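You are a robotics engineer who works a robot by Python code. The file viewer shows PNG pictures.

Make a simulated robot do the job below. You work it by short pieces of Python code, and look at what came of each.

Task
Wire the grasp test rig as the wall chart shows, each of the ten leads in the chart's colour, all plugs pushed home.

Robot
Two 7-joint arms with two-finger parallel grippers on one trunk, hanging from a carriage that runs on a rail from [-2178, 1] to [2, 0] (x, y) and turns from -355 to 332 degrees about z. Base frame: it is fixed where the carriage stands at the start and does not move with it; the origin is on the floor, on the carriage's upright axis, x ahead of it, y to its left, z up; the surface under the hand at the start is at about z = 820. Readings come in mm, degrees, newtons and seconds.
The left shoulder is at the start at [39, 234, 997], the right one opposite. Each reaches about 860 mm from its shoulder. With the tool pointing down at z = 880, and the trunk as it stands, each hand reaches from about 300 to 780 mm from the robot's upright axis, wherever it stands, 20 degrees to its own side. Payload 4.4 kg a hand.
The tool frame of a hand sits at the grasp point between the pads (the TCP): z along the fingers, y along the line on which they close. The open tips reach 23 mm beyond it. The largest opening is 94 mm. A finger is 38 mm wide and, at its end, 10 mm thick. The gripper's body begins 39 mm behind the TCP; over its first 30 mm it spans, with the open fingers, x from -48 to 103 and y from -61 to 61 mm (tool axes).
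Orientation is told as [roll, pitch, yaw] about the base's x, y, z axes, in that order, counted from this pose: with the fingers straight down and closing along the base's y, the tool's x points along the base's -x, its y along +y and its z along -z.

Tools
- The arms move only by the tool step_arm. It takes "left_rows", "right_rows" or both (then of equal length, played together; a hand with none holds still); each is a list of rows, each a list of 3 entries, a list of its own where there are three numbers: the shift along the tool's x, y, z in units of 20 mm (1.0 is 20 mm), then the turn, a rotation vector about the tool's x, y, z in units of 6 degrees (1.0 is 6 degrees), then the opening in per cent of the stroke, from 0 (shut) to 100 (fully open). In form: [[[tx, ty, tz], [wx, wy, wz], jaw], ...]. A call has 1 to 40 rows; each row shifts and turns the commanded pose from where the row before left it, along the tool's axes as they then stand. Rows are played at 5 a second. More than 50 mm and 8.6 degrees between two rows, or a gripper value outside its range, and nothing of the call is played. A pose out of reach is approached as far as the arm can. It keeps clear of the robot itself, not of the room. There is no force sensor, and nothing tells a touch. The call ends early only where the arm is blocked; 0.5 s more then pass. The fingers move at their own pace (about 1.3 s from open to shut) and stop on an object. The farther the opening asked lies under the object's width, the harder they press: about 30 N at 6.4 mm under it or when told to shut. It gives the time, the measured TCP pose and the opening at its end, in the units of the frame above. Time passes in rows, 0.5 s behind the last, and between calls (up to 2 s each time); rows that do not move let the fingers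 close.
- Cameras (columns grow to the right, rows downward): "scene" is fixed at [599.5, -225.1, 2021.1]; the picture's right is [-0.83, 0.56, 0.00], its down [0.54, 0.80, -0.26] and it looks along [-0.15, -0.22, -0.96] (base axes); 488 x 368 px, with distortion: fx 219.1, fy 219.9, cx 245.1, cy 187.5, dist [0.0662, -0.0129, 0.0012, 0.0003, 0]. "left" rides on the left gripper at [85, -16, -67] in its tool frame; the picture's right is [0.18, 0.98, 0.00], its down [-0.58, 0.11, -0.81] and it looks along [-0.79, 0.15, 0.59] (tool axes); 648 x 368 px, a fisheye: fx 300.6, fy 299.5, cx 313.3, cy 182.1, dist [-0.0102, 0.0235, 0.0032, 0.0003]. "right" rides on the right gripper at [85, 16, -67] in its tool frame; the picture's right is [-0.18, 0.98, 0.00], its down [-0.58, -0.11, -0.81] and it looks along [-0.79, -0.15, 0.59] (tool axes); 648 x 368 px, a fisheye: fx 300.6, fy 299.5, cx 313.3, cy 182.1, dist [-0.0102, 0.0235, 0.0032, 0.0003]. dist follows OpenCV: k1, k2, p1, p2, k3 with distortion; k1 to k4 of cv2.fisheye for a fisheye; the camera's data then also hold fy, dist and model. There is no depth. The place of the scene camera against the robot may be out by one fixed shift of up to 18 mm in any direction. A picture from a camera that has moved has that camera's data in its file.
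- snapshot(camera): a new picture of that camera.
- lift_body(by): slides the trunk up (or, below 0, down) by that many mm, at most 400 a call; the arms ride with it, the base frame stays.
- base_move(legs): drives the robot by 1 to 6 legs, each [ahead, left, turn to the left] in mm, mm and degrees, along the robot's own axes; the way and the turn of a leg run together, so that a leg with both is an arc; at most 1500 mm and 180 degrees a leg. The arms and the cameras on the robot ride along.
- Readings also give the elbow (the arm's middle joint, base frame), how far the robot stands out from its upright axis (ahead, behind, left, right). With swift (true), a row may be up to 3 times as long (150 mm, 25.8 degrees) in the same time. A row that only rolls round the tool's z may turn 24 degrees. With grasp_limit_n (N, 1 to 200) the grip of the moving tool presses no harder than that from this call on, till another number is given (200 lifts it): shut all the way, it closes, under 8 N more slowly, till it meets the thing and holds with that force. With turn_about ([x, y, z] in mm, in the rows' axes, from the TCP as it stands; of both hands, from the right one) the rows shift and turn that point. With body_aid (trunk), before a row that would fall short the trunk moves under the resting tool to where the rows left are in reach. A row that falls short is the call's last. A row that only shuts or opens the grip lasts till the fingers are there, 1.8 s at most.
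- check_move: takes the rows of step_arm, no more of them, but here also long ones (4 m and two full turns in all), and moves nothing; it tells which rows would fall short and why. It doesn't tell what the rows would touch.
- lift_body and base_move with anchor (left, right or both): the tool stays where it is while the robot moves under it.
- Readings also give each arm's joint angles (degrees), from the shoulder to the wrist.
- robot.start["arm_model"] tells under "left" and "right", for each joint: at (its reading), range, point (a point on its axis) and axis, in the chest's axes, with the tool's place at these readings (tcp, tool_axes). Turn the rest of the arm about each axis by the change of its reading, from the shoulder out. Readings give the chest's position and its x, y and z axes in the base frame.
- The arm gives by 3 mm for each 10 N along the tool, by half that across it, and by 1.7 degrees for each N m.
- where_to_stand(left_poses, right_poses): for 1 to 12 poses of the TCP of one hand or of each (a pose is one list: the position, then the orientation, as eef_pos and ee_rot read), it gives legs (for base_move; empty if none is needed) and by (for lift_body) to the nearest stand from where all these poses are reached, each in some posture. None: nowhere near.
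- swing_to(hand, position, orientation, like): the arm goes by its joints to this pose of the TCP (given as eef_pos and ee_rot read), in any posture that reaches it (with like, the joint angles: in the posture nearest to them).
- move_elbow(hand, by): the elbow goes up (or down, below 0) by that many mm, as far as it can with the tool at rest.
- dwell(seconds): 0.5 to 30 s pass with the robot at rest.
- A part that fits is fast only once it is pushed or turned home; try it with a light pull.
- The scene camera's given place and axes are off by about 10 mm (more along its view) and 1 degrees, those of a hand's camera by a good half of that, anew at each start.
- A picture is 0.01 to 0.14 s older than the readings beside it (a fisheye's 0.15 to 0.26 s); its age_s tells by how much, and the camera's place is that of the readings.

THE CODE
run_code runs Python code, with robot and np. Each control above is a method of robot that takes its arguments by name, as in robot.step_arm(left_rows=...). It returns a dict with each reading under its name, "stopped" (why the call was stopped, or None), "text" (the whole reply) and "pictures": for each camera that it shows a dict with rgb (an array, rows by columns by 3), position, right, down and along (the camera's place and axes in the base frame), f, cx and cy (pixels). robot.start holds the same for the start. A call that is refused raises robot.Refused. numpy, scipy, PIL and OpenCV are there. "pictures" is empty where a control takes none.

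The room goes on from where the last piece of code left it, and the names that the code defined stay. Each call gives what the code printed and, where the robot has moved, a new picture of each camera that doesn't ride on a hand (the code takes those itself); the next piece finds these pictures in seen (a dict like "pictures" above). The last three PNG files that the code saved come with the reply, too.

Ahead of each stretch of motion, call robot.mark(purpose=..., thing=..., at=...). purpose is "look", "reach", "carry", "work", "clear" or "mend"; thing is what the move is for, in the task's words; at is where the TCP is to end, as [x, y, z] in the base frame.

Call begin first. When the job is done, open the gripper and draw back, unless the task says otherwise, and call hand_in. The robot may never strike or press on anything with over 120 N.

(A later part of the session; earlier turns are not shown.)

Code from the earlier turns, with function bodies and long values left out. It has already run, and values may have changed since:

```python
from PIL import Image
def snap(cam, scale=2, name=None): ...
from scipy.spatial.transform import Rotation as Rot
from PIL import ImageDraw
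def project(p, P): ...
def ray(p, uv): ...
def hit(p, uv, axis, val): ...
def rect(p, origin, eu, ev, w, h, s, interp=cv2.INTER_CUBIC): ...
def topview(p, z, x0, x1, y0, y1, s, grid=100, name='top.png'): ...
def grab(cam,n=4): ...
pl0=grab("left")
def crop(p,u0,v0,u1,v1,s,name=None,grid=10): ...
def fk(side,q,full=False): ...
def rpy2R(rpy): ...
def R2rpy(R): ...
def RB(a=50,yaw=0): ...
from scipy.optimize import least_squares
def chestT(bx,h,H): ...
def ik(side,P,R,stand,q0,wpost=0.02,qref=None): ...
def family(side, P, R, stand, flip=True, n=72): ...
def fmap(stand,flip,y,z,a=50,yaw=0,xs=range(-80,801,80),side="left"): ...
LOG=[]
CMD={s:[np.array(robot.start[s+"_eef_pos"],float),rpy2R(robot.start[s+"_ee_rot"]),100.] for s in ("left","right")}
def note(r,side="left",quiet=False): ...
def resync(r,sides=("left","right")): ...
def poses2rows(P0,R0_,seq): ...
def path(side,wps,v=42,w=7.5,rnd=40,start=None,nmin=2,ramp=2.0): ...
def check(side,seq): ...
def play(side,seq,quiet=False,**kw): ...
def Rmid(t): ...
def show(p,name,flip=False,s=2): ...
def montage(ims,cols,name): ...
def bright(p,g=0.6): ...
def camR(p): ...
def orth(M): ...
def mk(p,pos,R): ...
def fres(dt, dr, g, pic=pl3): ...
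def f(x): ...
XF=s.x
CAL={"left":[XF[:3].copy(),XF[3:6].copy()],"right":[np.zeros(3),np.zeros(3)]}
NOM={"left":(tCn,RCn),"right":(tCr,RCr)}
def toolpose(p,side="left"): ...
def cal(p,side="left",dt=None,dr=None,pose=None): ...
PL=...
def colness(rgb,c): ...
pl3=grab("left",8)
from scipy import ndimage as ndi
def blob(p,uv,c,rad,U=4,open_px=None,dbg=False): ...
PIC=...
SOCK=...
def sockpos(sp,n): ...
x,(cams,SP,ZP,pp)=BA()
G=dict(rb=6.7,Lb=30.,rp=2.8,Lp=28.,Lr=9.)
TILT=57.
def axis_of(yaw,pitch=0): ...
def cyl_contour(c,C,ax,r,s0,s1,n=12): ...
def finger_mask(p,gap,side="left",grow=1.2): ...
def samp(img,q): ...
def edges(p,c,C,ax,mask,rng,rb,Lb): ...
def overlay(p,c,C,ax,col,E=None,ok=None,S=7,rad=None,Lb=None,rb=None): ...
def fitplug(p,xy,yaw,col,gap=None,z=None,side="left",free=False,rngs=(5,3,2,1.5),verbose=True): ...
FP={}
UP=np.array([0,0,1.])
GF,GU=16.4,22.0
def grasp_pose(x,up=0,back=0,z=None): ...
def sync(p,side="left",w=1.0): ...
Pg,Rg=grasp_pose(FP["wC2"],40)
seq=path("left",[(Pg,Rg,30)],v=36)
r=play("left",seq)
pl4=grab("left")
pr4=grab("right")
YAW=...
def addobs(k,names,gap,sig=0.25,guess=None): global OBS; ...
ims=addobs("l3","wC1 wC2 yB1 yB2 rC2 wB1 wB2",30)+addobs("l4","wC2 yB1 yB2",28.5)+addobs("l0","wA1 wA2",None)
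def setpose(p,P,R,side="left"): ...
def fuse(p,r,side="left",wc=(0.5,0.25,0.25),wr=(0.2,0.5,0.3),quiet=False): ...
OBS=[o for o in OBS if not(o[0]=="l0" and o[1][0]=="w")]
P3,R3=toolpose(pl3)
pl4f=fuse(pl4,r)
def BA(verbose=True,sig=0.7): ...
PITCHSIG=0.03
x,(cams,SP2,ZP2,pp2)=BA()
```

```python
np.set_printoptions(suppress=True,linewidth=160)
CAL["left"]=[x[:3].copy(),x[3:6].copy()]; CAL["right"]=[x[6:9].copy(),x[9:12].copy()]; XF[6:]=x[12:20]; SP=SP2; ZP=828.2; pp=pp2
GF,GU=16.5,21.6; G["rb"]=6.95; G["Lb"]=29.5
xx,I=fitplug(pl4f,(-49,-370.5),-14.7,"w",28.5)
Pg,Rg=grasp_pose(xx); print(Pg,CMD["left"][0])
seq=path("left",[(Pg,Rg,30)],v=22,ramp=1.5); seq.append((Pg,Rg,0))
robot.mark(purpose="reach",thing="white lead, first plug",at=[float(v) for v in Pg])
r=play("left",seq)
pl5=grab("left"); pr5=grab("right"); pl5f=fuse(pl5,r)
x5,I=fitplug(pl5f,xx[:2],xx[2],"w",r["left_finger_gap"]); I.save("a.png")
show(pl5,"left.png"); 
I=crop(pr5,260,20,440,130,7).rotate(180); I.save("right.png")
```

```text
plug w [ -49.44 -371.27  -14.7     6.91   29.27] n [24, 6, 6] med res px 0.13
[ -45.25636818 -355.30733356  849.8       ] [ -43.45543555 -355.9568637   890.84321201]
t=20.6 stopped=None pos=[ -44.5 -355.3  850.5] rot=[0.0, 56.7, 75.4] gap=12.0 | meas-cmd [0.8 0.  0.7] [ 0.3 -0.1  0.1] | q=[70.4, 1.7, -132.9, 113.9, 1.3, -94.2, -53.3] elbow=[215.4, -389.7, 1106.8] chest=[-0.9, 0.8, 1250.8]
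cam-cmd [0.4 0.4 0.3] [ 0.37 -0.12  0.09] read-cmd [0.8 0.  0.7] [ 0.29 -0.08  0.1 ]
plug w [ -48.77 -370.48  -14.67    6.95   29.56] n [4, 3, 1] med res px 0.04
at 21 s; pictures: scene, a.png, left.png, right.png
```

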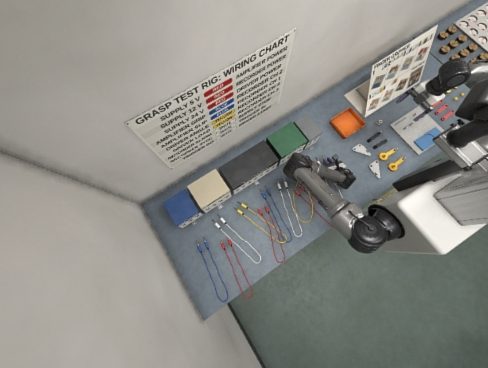

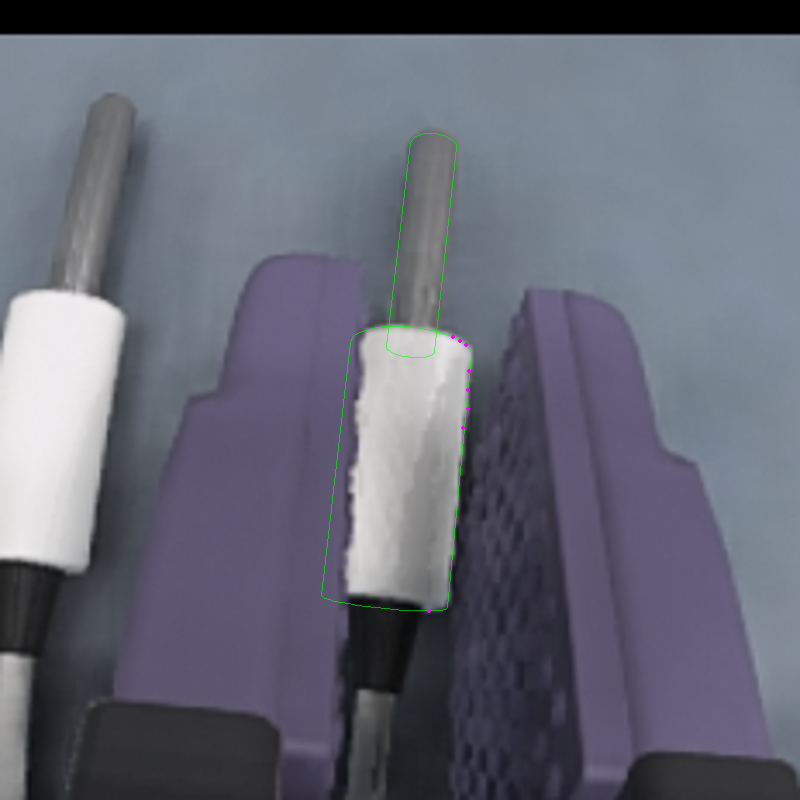

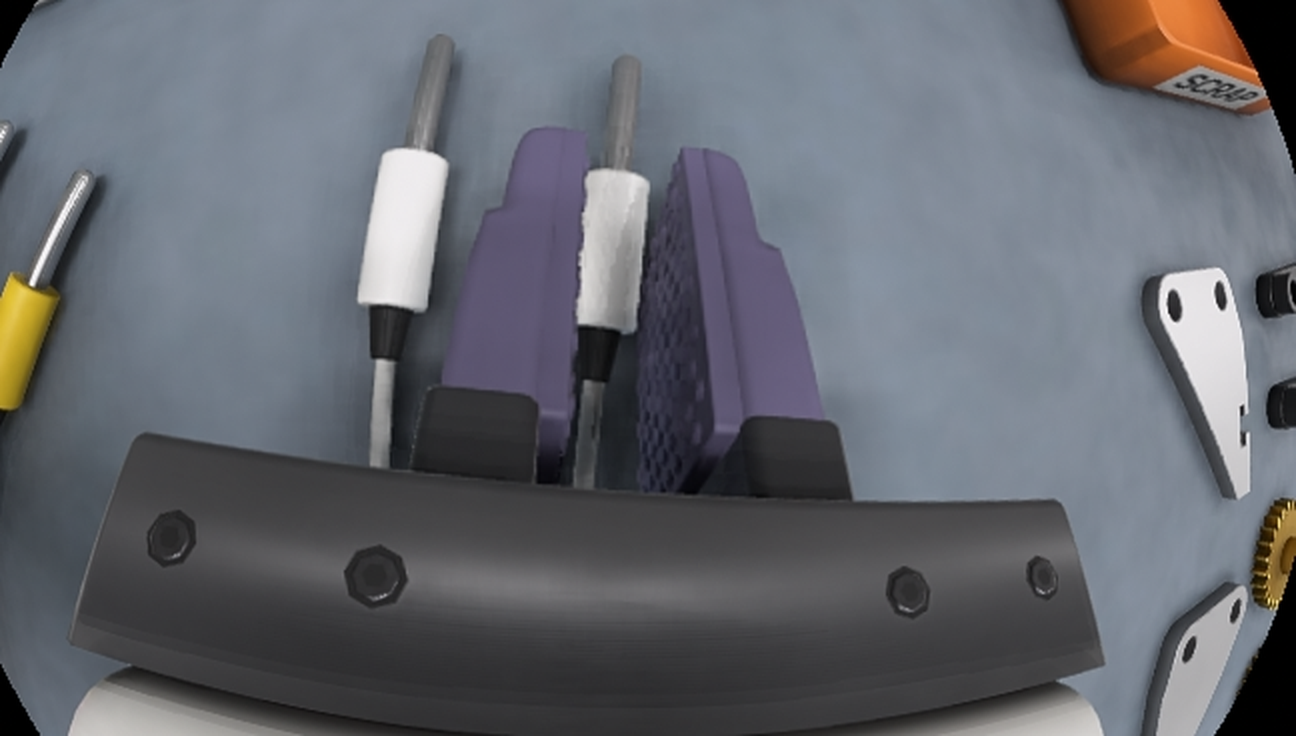

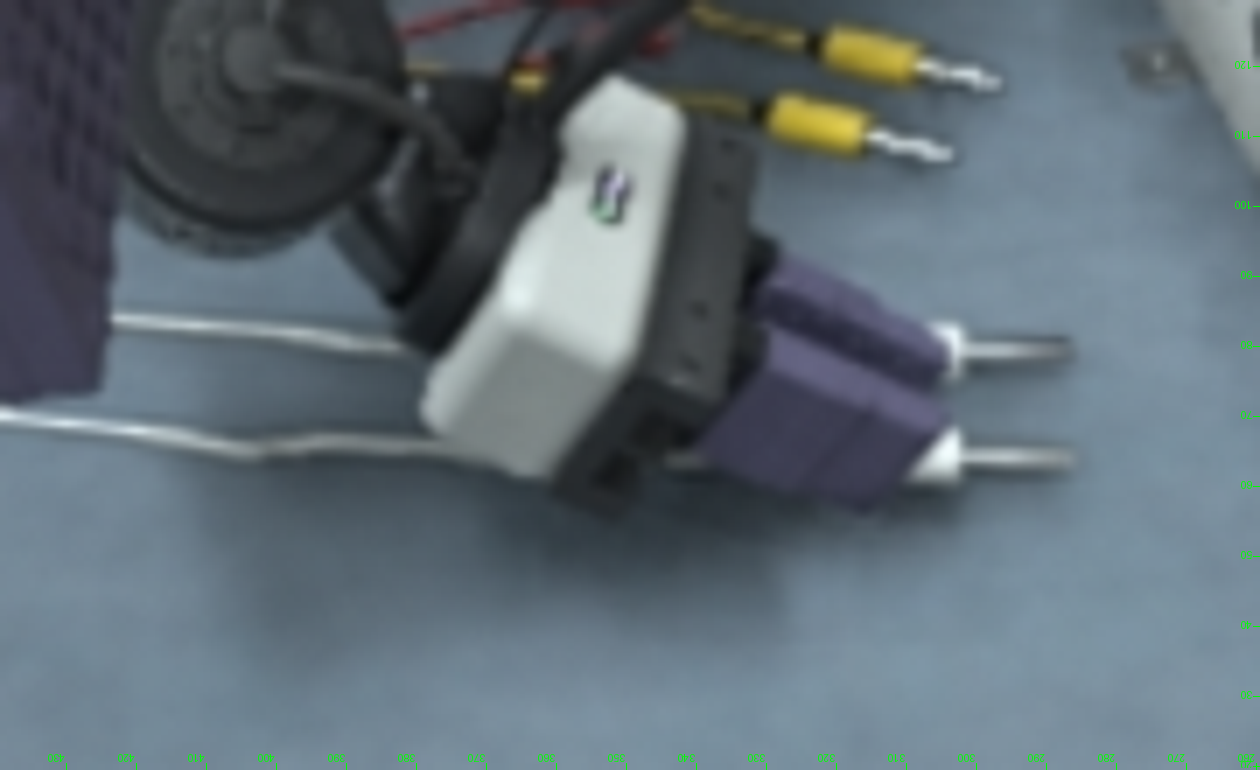

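```python
PIC["l5"]=(pl5f,"left")
ims=addobs("l5","wC1 yB2",12)
x,(cams,SP2,ZP2,pp2)=BA()
RH=RB(TILT,0)   # hand frame: world axes of the nominal grip, TCP at origin
def handcam(p):
    return cal(p,"left",pose=(np.zeros(3),RH))
def inhand_pts(c,h,col,Lp=None,rp=None):
    # h: lateral(x), front face ahead of TCP, height of grip point, yaw, pitch ; pivot = grip point 7 mm ahead of TCP
    ax=axis_of(h[3],h[4]); piv=np.array([h[0],-7,h[2]]); F=piv+ax*(h[1]-7); Lb=G["Lb"]; rb=G["rb"]
    Lp=Lp or (G["Lr"] if col=="r" else G["Lp"]); rp=rp or (G["rr"] if col=="r" else G["rp"])
    v=F-c["position"]; vp=v-ax*(v@ax); d=np.linalg.norm(vp); e=vp/d; l=np.cross(ax,e)
    if l[0]>0: l=-l     # l towards the picture's right
    out=[]
    for s in np.linspace(-14,-2.5,8):
        nr=l*np.sqrt(1-(rb/d)**2)-e*rb/d; out.append((F+ax*s+nr*rb,nr,ax,"s"))
    for a in np.radians([-45,-38,38,45,52,59]):
        rad=np.sin(a)*l-np.cos(a)*e; out.append((F+rad*rb,ax,np.cross(ax,rad),"f"))
    for a in np.radians([-20,-10,0,10,20,30]):
        rad=np.sin(a)*l-np.cos(a)*e; out.append((F-ax*Lb+rad*rb,-ax,np.cross(ax,rad),"r"))
    for sg in (-1,1):
        for s in (np.linspace(5,Lp-4,12) if Lp>15 else np.linspace(4.2,Lp-1.5,4)): out.append((F+ax*s+sg*l*rp,sg*l,ax,"p"))
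    for a in np.radians([-20,-10,0,10,20]):
        rad=np.sin(a)*l-np.cos(a)*e; out.append((F+ax*Lp+rad*rp*.6,ax,np.cross(ax,rad),"t"))
    return out,F,ax,F+ax*Lp
def edges2(p,c,pts,rng,thr=1.0):
    P=np.array([a[0] for a in pts]); Nn=np.array([a[1] for a in pts]); Tt=np.array([a[2] for a in pts])
    q=project(c,P); t=project(c,P+Tt*.3)-q; t/=np.linalg.norm(t,axis=1,keepdims=True)+1e-9
    n=np.c_[-t[:,1],t[:,0]]; n*=np.sign(((project(c,P+Nn*.3)-q)*n).sum(1))[:,None]
    ds=np.arange(-rng-1,rng+1.01,.25)
    S=sum(samp(p["rgb"],q[:,None]+n[:,None]*ds[None,:,None]+t[:,None]*o) for o in (-.7,0,.7))/3
    Y=S@np.array([.3,.59,.11]); Cc=S-Y[...,None]
    g=np.sqrt(np.gradient(Y,axis=1)**2*3+(np.gradient(Cc,axis=1)**2).sum(2)); g=ndi.gaussian_filter1d(g,1.5,axis=1)
    g[:,:4]=0;g[:,-4:]=0
    i=g.argmax(1); ii=np.arange(len(i)); a,b,d=g[ii,i-1],g[ii,i],g[ii,i+1]
    o=ds[i]+.25*np.clip(.5*(a-d)/(a-2*b+d-1e-9),-1,1); E=q+n*o[:,None]
    ok=(b>thr)&(i>4)&(i<len(ds)-5)&(E[:,0]>1)&(E[:,0]<646)&(E[:,1]>1)&(E[:,1]<366)
    return E,n,ok
G["rr"]=2.75; G["rp"]=3.0; G["Lp"]=29.
def inhand(p,col,h0=(0,31.3,-21.6,0,0),free=(),verbose=True,psig=0.05,rngs=(4,2.5,1.5,1.5)):
    c=handcam(p); Lp0=G["Lr"] if col=="r" else G["Lp"]; rp0=G["rr"] if col=="r" else G["rp"]
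    x0=np.r_[h0,Lp0,rp0]; x=x0.copy()
    sig=np.array([1,4,0.02,2,psig,3 if "L" in free else .01,1 if "r" in free else .05])
    for rng in rngs:
        pts=inhand_pts(c,x[:5],col,x[5],x[6])[0]; E,n,ok=edges2(p,c,pts,rng); kind=np.array([a[3] for a in pts])
        def f(y):
            q=project(c,[a[0] for a in inhand_pts(c,y[:5],col,y[5],y[6])[0]])
            return np.r_[((q-E)*n).sum(1)[ok]/.3,(y-x0)/sig]
        s=least_squares(f,x,loss="soft_l1",f_scale=1.0); x=s.x
    pts,F,ax,tip=inhand_pts(c,x[:5],col,x[5],x[6])
    res=((project(c,[a[0] for a in pts])-E)*n).sum(1)
    if verbose: print("inhand",x.round(2),"tip",tip.round(2),{k:(int((ok&(kind==k)).sum()),round(float(np.median(res[ok&(kind==k)])),2)) for k in "sfrpt" if (ok&(kind==k)).any()})
    I=Image.fromarray(p["rgb"]).crop((250,0,380,200)).resize((650,1000),Image.BICUBIC); D=ImageDraw.Draw(I,"RGBA")
    for q,e,o in zip((project(c,[a[0] for a in pts])-[250,0]+.5)*5,(E-[250,0]+.5)*5,ok):
        D.ellipse([q[0]-1.5,q[1]-1.5,q[0]+1.5,q[1]+1.5],fill=(0,255,0))
        if o: D.ellipse([e[0]-1,e[1]-1,e[0]+1,e[1]+1],fill=(255,0,255))
    return dict(h=x,F=F,ax=ax,tip=tip,I=I)
pl5=grab("left",8)
H5=inhand(pl5,"w",h0=(0,31.3,828.2-CMD["left"][0][2],0,0.3),free="Lr"); H5["I"].save("a.png")
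```

```text
l5 wC1 [ -10.23 -380.87  -14.7     6.85   29.14]
l5 yB2 [  93.81 -376.7   -35.8     6.91   29.25]
left [-15.51   5.03   7.72  -0.31   0.01   0.46] +- [0.27 0.13 0.69 0.09 0.07 0.05]
right [-1.01 -0.91 -3.28 -0.47 -0.31  0.41] +- [2.02 3.05 2.52 0.23 0.25 0.24]
finger [ 18.43  22.94 -28.49   0.87  26.44 -48.73  39.17  21.48] +- [0.12 0.63 0.66 0.11 0.37 0.68 0.34 0.19]
sock [ 801.57   39.99   25.01 -500.88    0.61  868.83] +- [1.19 0.03 0.3  0.73 1.46 0.98]
zplug [827.86] +- [0.92]
rms 0.43 []
pose {'l0': [-0.56, 0.08, 0.12, -0.02, 0.02, -0.04], 'l1': [0.06, 0.2, -0.13, 0.05, -0.0, 0.02], 'l2': [0.2, 0.4, 0.25, 0.07, -0.1, 0.1], 'l3': [-0.85, 0.52, -0.4, 0.05, -0.01, -0.0], 'r0': [0.11, -0.15, 0.06, -0.01, -0.02, -0.02], 'r1': [0.14, -0.4, 0.01, -0.07, -0.02, -0.05], 'r3': [-0.22, 0.57, -0.1, 0.07, 0.03, 0.07], 'l4': [0.74, -0.78, -0.18, -0.02, -0.03, -0.09], 'l5': [0.32, -0.5, 0.38, -0.01, -0.01, 0.02]}
inhand [ -0.03  30.42 -21.83   0.63   0.32  29.69   2.59] tip [  0.56 -60.11 -21.54] {'s': (8, -0.07), 'f': (6, -0.42), 'r': (6, -0.54), 'p': (18, 0.01), 't': (5, -0.04)}
at 21 s; pictures: a.png
```

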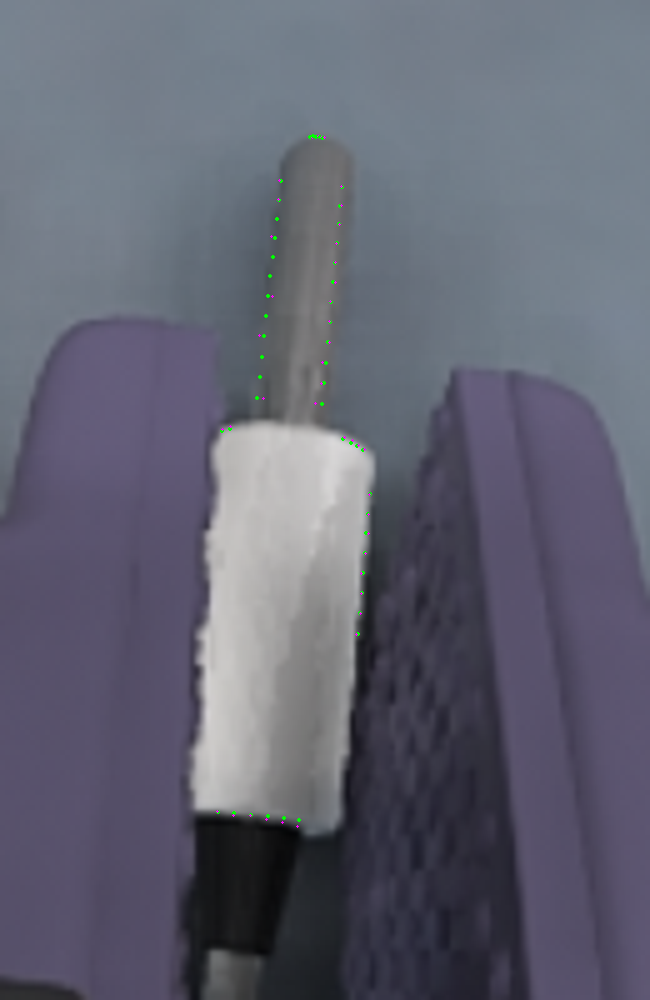

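```python
CAL["left"]=[x[:3].copy(),x[3:6].copy()]; CAL["right"]=[x[6:9].copy(),x[9:12].copy()]; SP=SP2; ZP=827.9; pp=pp2
G.update(Lb=29.9,rb=7.0,rp=3.15,Lp=29.7)
def edges2(p,c,pts,rng,thr=0.6):
    P=np.array([a[0] for a in pts]); Nn=np.array([a[1] for a in pts]); Tt=np.array([a[2] for a in pts]); kind=np.array([a[3] for a in pts])
    q=project(c,P); t=project(c,P+Tt*.3)-q; t/=np.linalg.norm(t,axis=1,keepdims=True)+1e-9
    n=np.c_[-t[:,1],t[:,0]]; n*=np.sign(((project(c,P+Nn*.3)-q)*n).sum(1))[:,None]
    ds=np.arange(-rng-1,rng+1.01,.25)
    S=sum(samp(p["rgb"],q[:,None]+n[:,None]*ds[None,:,None]+t[:,None]*o) for o in (-.7,0,.7))/3
    Y=S@np.array([.3,.59,.11]); Cc=S-Y[...,None]
    g=np.sqrt(np.gradient(Y,axis=1)**2*3+(np.gradient(Cc,axis=1)**2).sum(2))
    gp=np.maximum(0,np.gradient((S[...,2]-S[...,0])/(Y+10)*130,axis=1))*2
    g=np.where((kind=="p")[:,None],gp,g); g=ndi.gaussian_filter1d(g,1.5,axis=1)
    g[:,:4]=0;g[:,-4:]=0
    i=g.argmax(1); ii=np.arange(len(i)); a,b,d=g[ii,i-1],g[ii,i],g[ii,i+1]
    o=ds[i]+.25*np.clip(.5*(a-d)/(a-2*b+d-1e-9),-1,1); E=q+n*o[:,None]
    ok=(b>thr)&(i>4)&(i<len(ds)-5)&(E[:,0]>1)&(E[:,0]<646)&(E[:,1]>1)&(E[:,1]<366)
    return E,n,ok
H5=inhand(pl5,"w",h0=(0,30.5,-22.0,0,0.3),free="Lr")
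def tcp_for_tip(tip,H,R=None):
    R=RH if R is None else R
    return np.asarray(tip)-R@RH.T@H["tip"]
S=sockpos(SP,"T.GO"); print(S)
Pt=tcp_for_tip(S+[0,7,0],H5); P0=CMD["left"][0]
seq=path("left",[(P0+[0,-6,Pt[2]-P0[2]],RB(TILT,-8),0),(Pt,RH,0)],v=25,rnd=30); print(len(seq),check("left",seq))
robot.mark(purpose="carry",thing="white lead plug to TRIGGER GO",at=[float(v) for v in Pt])
r=play("left",seq)
pl6=grab("left",6); pr6=grab("right"); pl6f=fuse(pl6,r)
H6=inhand(pl6,"w",h0=H5["h"][:5]); 
crop(pl6,130,0,400,110,6,"a.png")
show(pl6,"left.png"); 
I=crop(pr6,200,50,380,160,7).rotate(180); I.save("right.png")
```

```text
inhand [  0.25  30.72 -22.    -0.44   0.3   29.44   2.93] tip [ -0.16 -60.16 -21.72] {'s': (8, 0.08), 'f': (6, 0.01), 'r': (6, 0.03), 'p': (24, 0.04), 't': (5, 0.06)}
[ -58.37517855 -501.13338069  868.82631243]
7 every row is in reach
t=22.3 stopped=None pos=[ -59.2 -432.9  890.9] rot=[0.5, 57.1, 90.5] gap=11.9 | meas-cmd [-1.   1.1  0.3] [-0.1  0.3  0.1] | q=[71.0, 3.4, -119.4, 106.0, 10.6, -96.2, -58.5] elbow=[223.1, -389.5, 1113.6] chest=[-1.1, 0.7, 1252.7]
cam-cmd [-1.3  0.7  1.3] [-0.04  0.35 -0.12] read-cmd [-1.   1.1  0.3] [-0.1   0.27  0.08]
inhand [  0.31  30.8  -22.    -0.39   0.3   29.7    3.24] tip [ -0.06 -60.5  -21.72] {'s': (8, -0.05), 'f': (5, 0.19), 'r': (6, 0.2), 'p': (10, -0.03), 't': (5, -0.03)}
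at 22 s; pictures: scene, a.png, left.png, right.png
```

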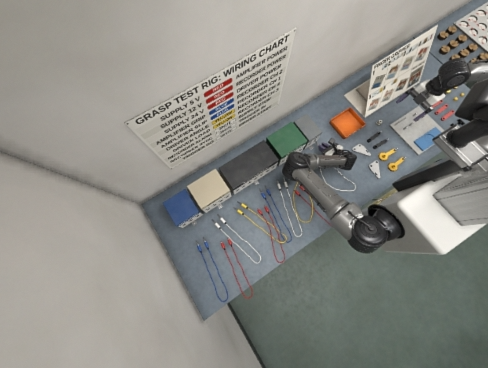

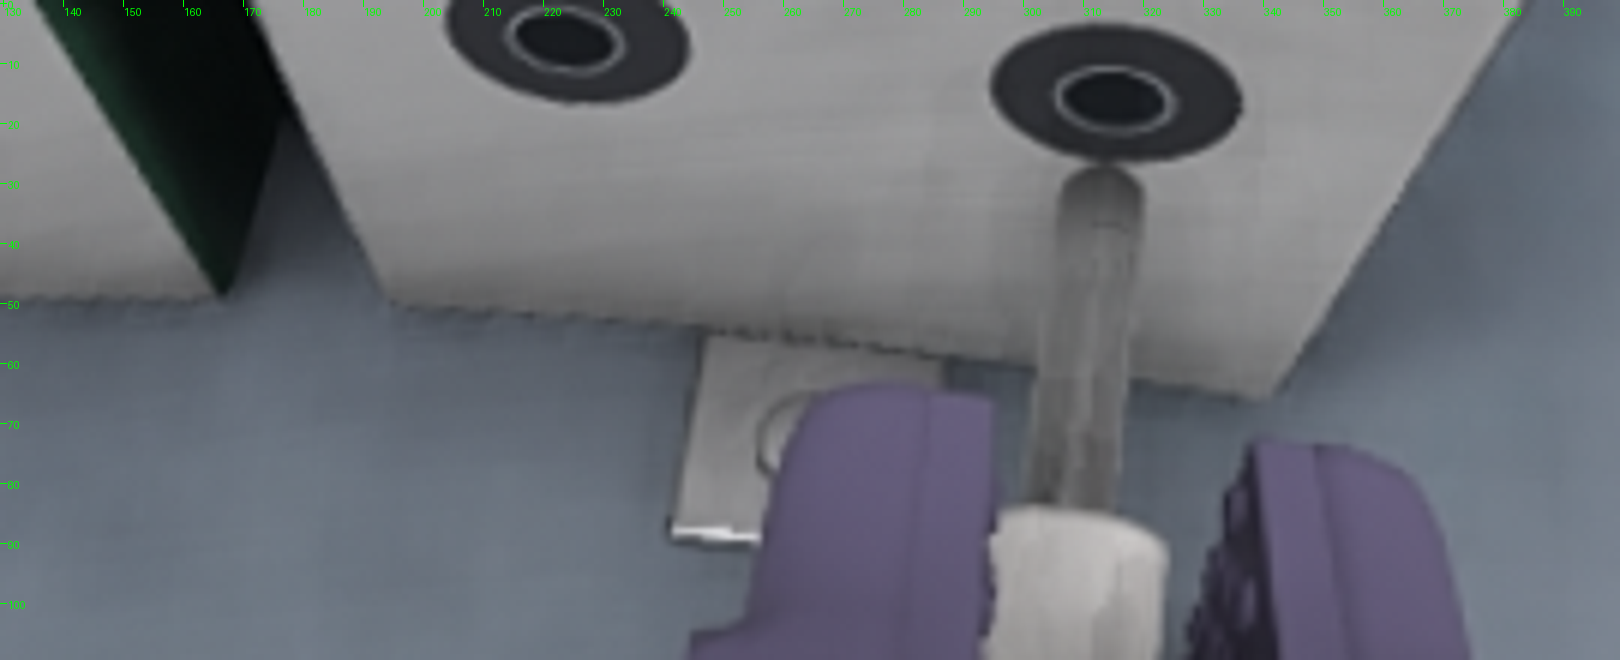

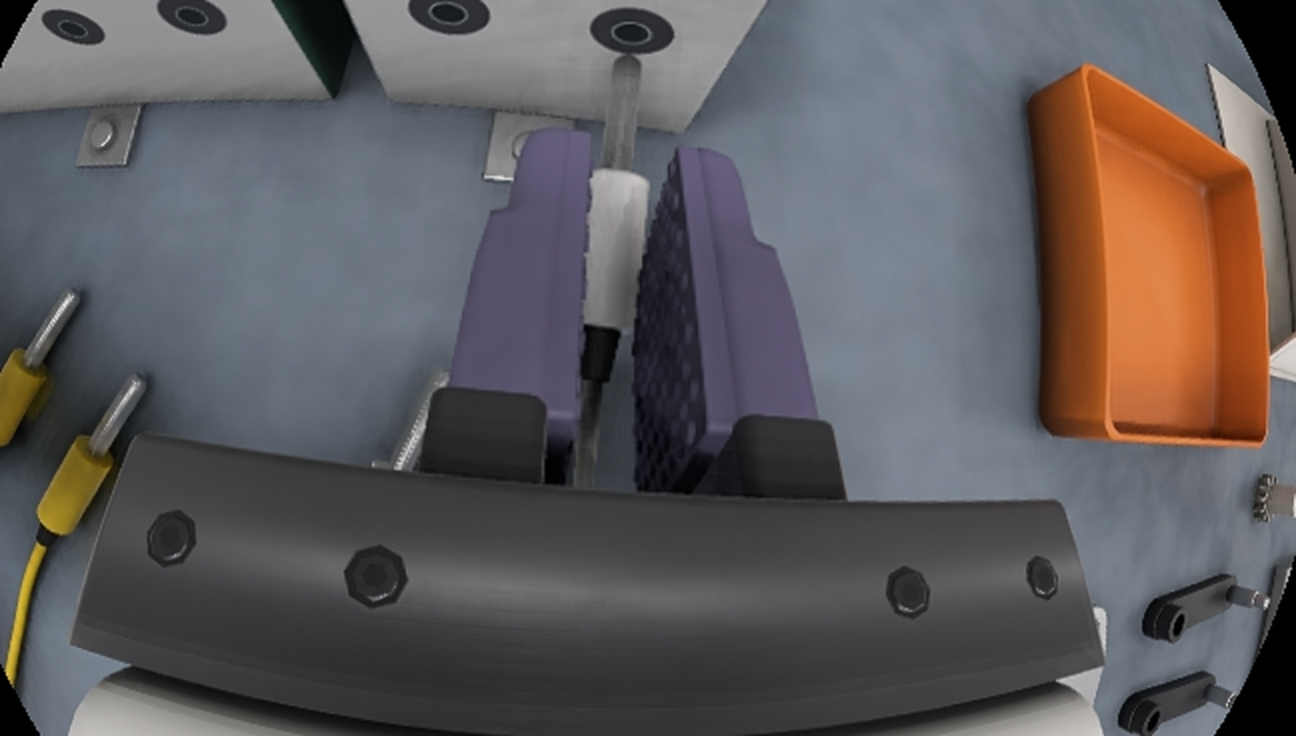

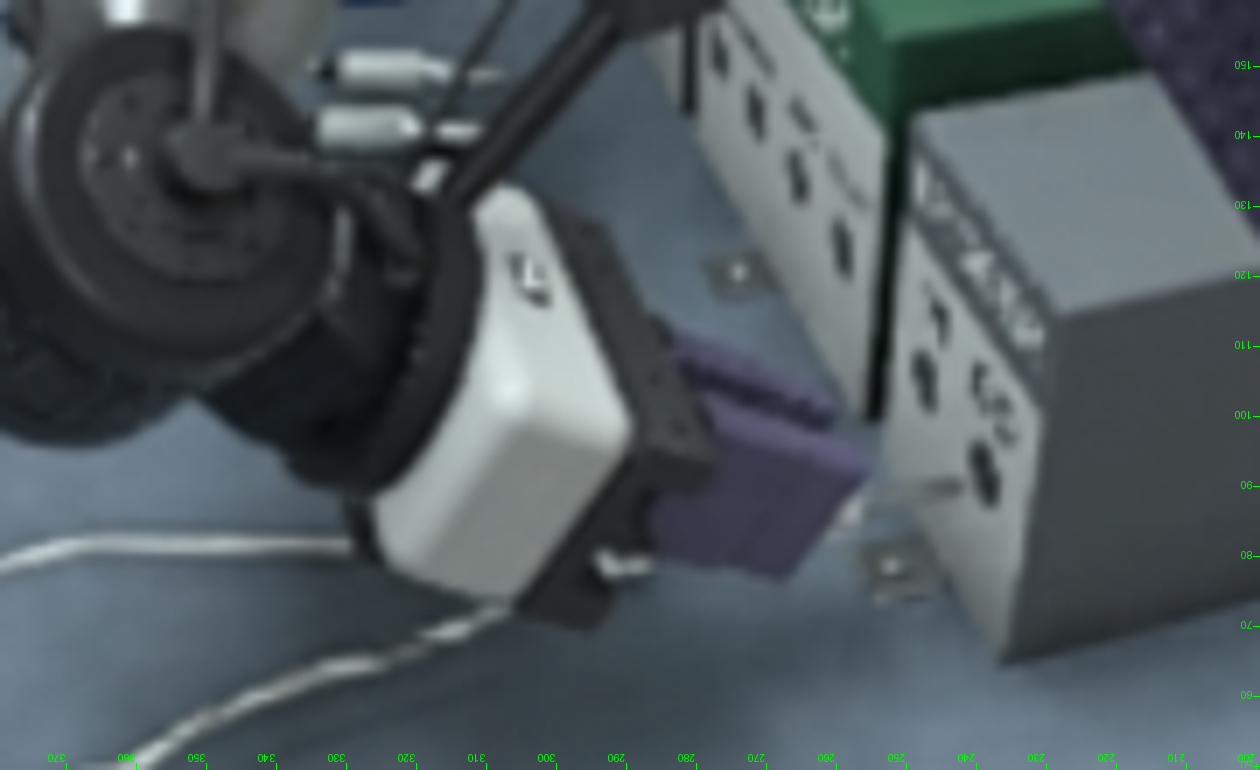

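```python
RS=9.5
def fitsock(p,target,gap=12,free_r=False,others=None,verbose=True,rngs=(6,3,2,1.5),skip=(),d0=None,tsig=3):
    P,R=toolpose(p); S0=sockpos(SP,target); mask=finger_mask(p,gap)
    c0=cal(p); names=[]
    for n in SOCK:
        S=sockpos(SP,n); q=project(c0,S)[0]
        if abs(S[0]-S0[0])<135 and n not in skip and -8<q[1]<230 and 25<q[0]<620 and np.hypot(q[0]-313,q[1]-182)<345: names.append(n)
    an=np.linspace(0,2*np.pi,36,endpoint=False); rad=np.c_[np.cos(an),0*an,np.sin(an)]
    x=np.r_[np.zeros(3) if d0 is None else d0,0,0,0,RS]
    def model(y):
        Rr=Rot.from_rotvec(np.radians(y[3:6])).as_matrix()
        return [(S0+y[:3]+Rr@(sockpos(SP,n)-S0+r_*y[6]),r_,np.cross(r_,[0,1,0]),n) for n in names for r_ in rad]
    for rng in rngs:
        pts=model(x); Pm=np.array([a[0] for a in pts]); q=project(c0,Pm)
        t=project(c0,Pm+.3*np.array([a[2] for a in pts]))-q; t/=np.linalg.norm(t,axis=1,keepdims=True)
        n=np.c_[-t[:,1],t[:,0]]; n*=np.sign(((project(c0,Pm+.3*np.array([a[1] for a in pts]))-q)*n).sum(1))[:,None]
        ds=np.arange(-rng-1,rng+1.01,.25); Sm=samp(p["rgb"],q[:,None]+n[:,None]*ds[None,:,None]).mean(2)
        g=ndi.gaussian_filter1d(np.gradient(Sm,axis=1),1.5,axis=1); g[:,:4]=0; g[:,-4:]=0
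        i=g.argmax(1); ii=np.arange(len(i)); a,b,d=g[ii,i-1],g[ii,i],g[ii,i+1]
        E=q+n*(ds[i]+.25*np.clip(.5*(a-d)/(a-2*b+d-1e-9),-1,1))[:,None]
        ok=(b>6)&(i>4)&(i<len(ds)-5)&(E[:,1]>1.5)&(q[:,1]>1.5)&(E[:,0]>1)&~mask[np.clip(q[:,1].round().astype(int),0,367),np.clip(q[:,0].round().astype(int),0,647)]
        if rng<3:
            med=np.median(Sm[ok,-1]); ok&=(np.abs(Sm[:,-1]-med)<30)&(Sm[:,0]<med*0.6)
        def f(y): return np.r_[((project(c0,[a[0] for a in model(y)])-E)*n).sum(1)[ok]/.4,y[:3]/tsig,y[3:6]/.1,(y[6]-RS)/(1 if free_r else .04)]
        s=least_squares(f,x,loss="soft_l1",f_scale=1); x=s.x
    kind=np.array([a[3] for a in pts]); sd=np.sqrt(np.diag(np.linalg.inv(s.jac.T@s.jac)))
    if verbose: print("sock",target,x.round(2),"sd",sd[:3].round(2),{k:int((ok&(kind==k)).sum()) for k in names},"med px",round(float(np.median(np.abs(s.fun[:-7]))*.4),2))
    I=Image.fromarray(p["rgb"]).crop((60,0,560,110)).resize((1750,385),Image.BICUBIC); D=ImageDraw.Draw(I)
    for e,o in zip((project(c0,[a[0] for a in model(x)])-[60,0]+.5)*3.5,ok): D.ellipse([e[0]-1,e[1]-1,e[0]+1,e[1]+1],fill=(0,255,0) if o else (255,0,0))
    return dict(S=S0+x[:3],d=x[:3],x=x,I=I,sd=sd)
K=fitsock(pl6f,"T.GO",free_r=True); K["I"].save("a.png")
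P,R=toolpose(pl6f); tip=P+R@RH.T@H6["tip"]; print("tip",tip.round(2),"socket",K["S"].round(2),"socket-tip",(K["S"]-tip).round(2), "axis",(R@RH.T@H6["ax"]).round(4))
# panel foot for the bench height
c=cal(pl6f); print(hit(c,[[130+392/6-.5,302/6-.5],[130+1270/6-.5,400/6-.5],[130+225/6-.5,298/6-.5]],1,K["S"][1]).round(1))
```

```text
sock T.GO [-0.49  0.91  1.65 -0.01 -0.03  0.01  9.05] sd [0.04 0.11 0.16] {'D.START': 25, 'T.IN': 22, 'T.GO': 34} med px 0.05
tip [ -58.97 -494.03  869.29] socket [ -58.87 -500.23  870.47] socket-tip [ 0.1  -6.19  1.19] axis [-0.0075 -1.      0.0061]
[[   3.9 -500.2  824.3]
 [ -81.9 -500.2  823.9]
 [  21.6 -500.2  823.8]]
at 22 s; pictures: a.png
```

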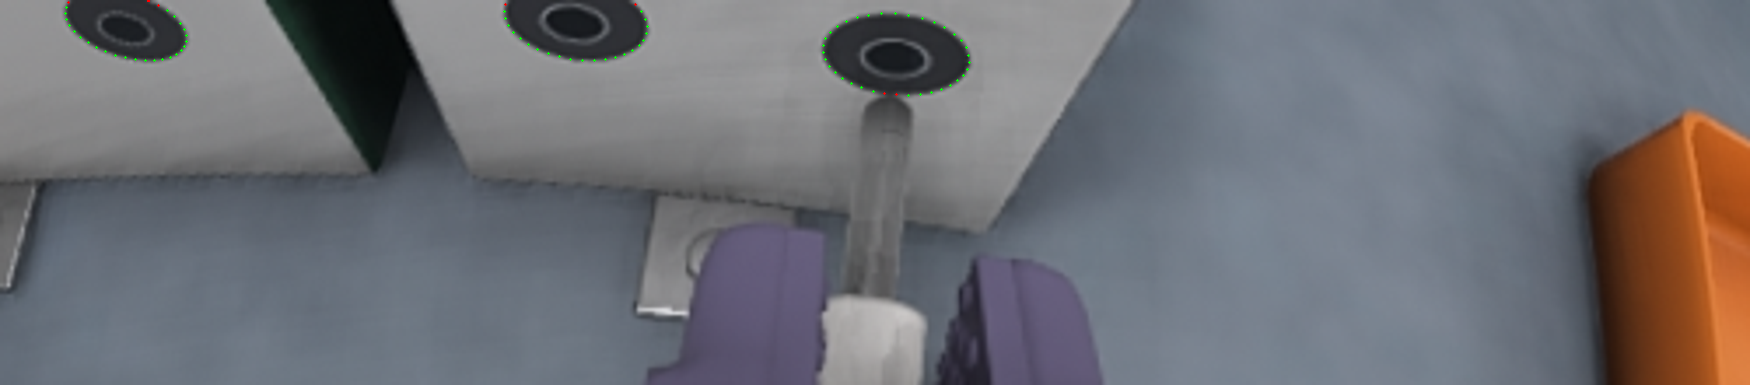

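```python
RS=9.05
S=K["S"]+[0,0,-0.3]
P1=tcp_for_tip(S+[0,2.5,0],H6); P2=tcp_for_tip(S+[0,-14,0],H6); print(P1,P2,CMD["left"][0])
seq=[(P1,RH,0),(P1+[0,-4,0],RH,0),(P1+[0,-10,0],RH,0),(P2,RH,0)]
robot.mark(purpose="work",thing="white lead plug into TRIGGER GO",at=[float(v) for v in tcp_for_tip(S+[0,-29.7,0],H6)])
r=play("left",seq)
pl7=grab("left",4); Pc=CMD["left"][0].copy(); Rc=CMD["left"][1].copy()
def relsock(p,target,gap=12,**kw):
    # socket seen from the commanded pose: its apparent shift tells how far the hand is held back
    q=setpose(p,CMD["left"][0],CMD["left"][1]); return fitsock(q,target,gap,**kw)
K7=relsock(pl7,"T.GO",d0=K["d"],tsig=8); print("hand minus command",(K["S"]-K7["S"]).round(2))
H7=inhand(pl7,"w",h0=H6["h"][:5])
crop(pl7,200,0,400,180,6,"a.png")
```

```text
[ -58.81375604 -437.23094913  891.89509116] [ -58.81375604 -453.73094913  891.89509116] [ -58.7750643  -433.5198896   890.95686294]
t=23.5 stopped=None pos=[ -57.7 -450.5  892.2] rot=[0.5, 57.0, 90.2] gap=12.5 | meas-cmd [1.1 3.2 0.3] [-0.   0.3 -0.2] | q=[71.9, 4.0, -118.8, 104.0, 11.2, -93.2, -59.6] elbow=[228.7, -392.3, 1116.1] chest=[-0.0, 1.1, 1252.0]
sock T.GO [-0.06 -0.45 -0.27  0.    0.    0.    9.05] sd [2.01 3.86 6.79] {'D.START': 0, 'T.IN': 4, 'T.GO': 0} med px 0.23
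hand minus command [-0.44  1.35  1.92]
inhand [  0.09  30.7  -22.     0.2    0.33  29.7    3.28] tip [  0.28 -60.4  -21.69] {'s': (6, 0.01), 'f': (5, 0.07), 'r': (6, -0.11), 'p': (11, -0.24), 't': (3, -0.84)}
at 24 s; pictures: scene, a.png
```

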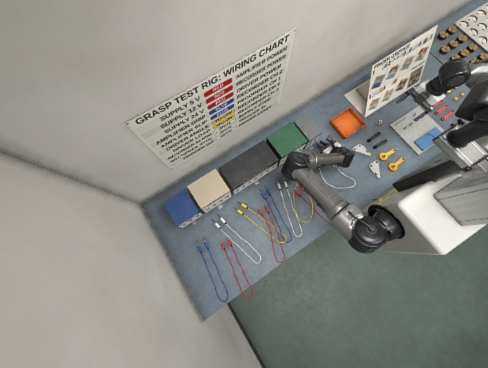

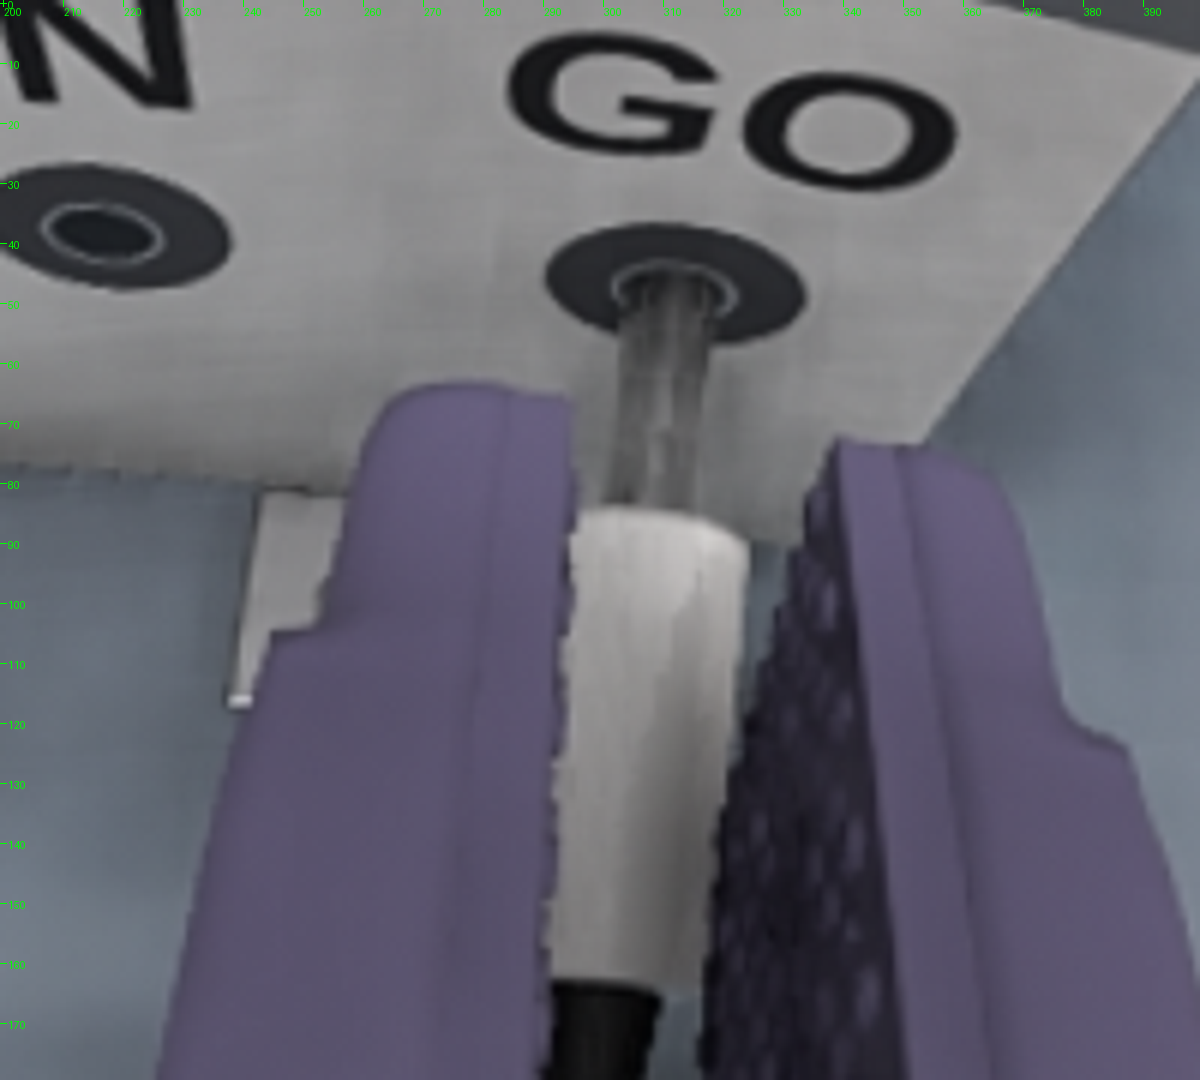

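```python
def coarse(p,target,gap=12,d0=(0,0,0),span=(3,8,0),skip=()):
    c0=cal(p); S0=sockpos(SP,target); mask=finger_mask(p,gap); g=ndi.gaussian_filter(p["rgb"].astype(float).mean(2),.7)
    an=np.linspace(0,2*np.pi,24,endpoint=False); rad=np.c_[np.cos(an),0*an,np.sin(an)]
    Ss=np.array([sockpos(SP,n) for n in SOCK if abs(sockpos(SP,n)[0]-S0[0])<110 and n not in skip])
    A=(Ss[:,None]+rad*7.3).reshape(-1,3); B=(Ss[:,None]+rad*10.8).reshape(-1,3); best=(-1,None)
    for dx in np.arange(-span[0],span[0]+.01,.75):
        for dy in np.arange(-span[1],span[1]+.01,.5):
            d=np.array(d0)+[dx,dy,0]; qa=project(c0,A+d); qb=project(c0,B+d)
            ok=(qb[:,1]>0)&(qb[:,0]>0)&(qb[:,0]<647)&(qa[:,1]>0)
            ok&=~mask[np.clip(qb[:,1].astype(int),0,367),np.clip(qb[:,0].astype(int),0,647)]
            va=ndi.map_coordinates(g,qa[ok].T[::-1],order=1,mode="nearest"); vb=ndi.map_coordinates(g,qb[ok].T[::-1],order=1,mode="nearest")
            sc=np.clip(vb-va,-20,70)[va<85].sum()
            if sc>best[0]: best=(sc,d)
    return best[1]
def relsock(p,target,d0,gap=12,span=(2,8,0),**kw):
    q=setpose(p,CMD["left"][0],CMD["left"][1]); d=coarse(q,target,gap,d0,span,kw.get("skip",()))
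    return fitsock(q,target,gap,d0=d,tsig=8,rngs=(3,2,1.5),**kw)
K7=relsock(pl7,"T.GO",K["d"]); print("hand minus command",(K["S"]-K7["S"]).round(2)); K7["I"].save("a.png")
print(toolpose(pl7)[0]-CMD["left"][0])
```

```text
sock T.GO [-0.58 -3.02  1.7  -0.   -0.14  0.14  9.03] sd [0.04 0.12 0.21] {'D.START': 36, 'T.IN': 36, 'T.GO': 31} med px 0.08
hand minus command [ 0.09  3.93 -0.05]
[-0.25561795  2.95698048  1.50836154]
at 24 s; pictures: a.png
```

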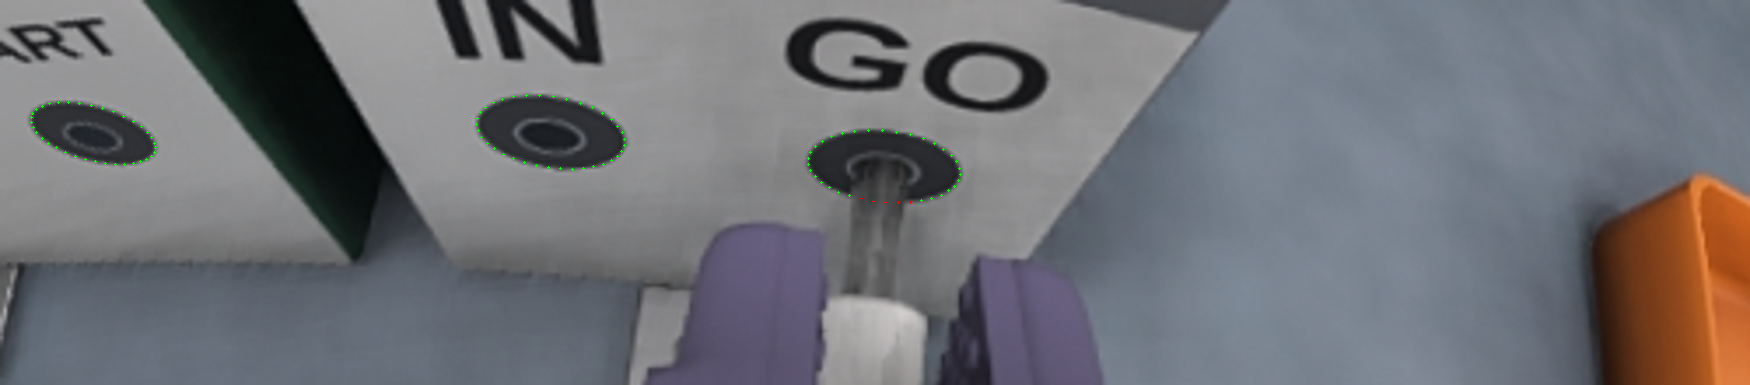

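```python
Pe=tcp_for_tip(S+[0,-29.7-7,0],H6); P0=CMD["left"][0]
seq=[(P0+(Pe-P0)*t,RH,0) for t in (0.25,0.55,0.82,1,1)]
r=play("left",seq)
pl8=grab("left",4); pr8=grab("right")
K8=relsock(pl8,"T.GO",K["d"]+[0,-5,0]); print("hand minus command",(K["S"]-K8["S"]).round(2))
H8=inhand(pl8,"w",h0=H6["h"][:5])
def seatgap(K,H): return (CMD["left"][0]+CMD["left"][1]@RH.T@H["F"]-K["S"]).round(2)
print("plug face minus socket",seatgap(K8,H8))
crop(pl8,180,0,420,180,6,"a.png")
I=crop(pr8,200,50,380,160,7).rotate(180); I.save("right.png")
```

```text
t=25.1 stopped=None pos=[ -58.4 -465.7  891. ] rot=[-0.4, 55.7, 89.5] gap=12.5 | meas-cmd [ 0.4 10.7 -0.9] [ 1.3 -0.2 -0.2] | q=[72.6, 4.2, -117.9, 101.5, 13.0, -90.3, -61.5] elbow=[231.6, -395.1, 1124.1] chest=[-1.2, 2.7, 1250.4]
sock T.GO [-0.28 -9.54  1.78 -0.89  0.01  0.17  9.02] sd [0.1  0.13 0.28] {'D.START': 36, 'T.IN': 36, 'T.GO': 5} med px 0.11
hand minus command [-0.22 10.44 -0.13]
inhand [  0.18  29.09 -22.    -0.25   0.29  29.7    3.12] tip [ -0.04 -58.79 -21.74] {'s': (8, 0.02), 'f': (5, -0.25), 'r': (1, -0.72), 'p': (7, 0.31), 't': (2, 0.96)}
plug face minus socket [-0.07  5.15 -0.6 ]
at 25 s; pictures: scene, a.png, right.png
```

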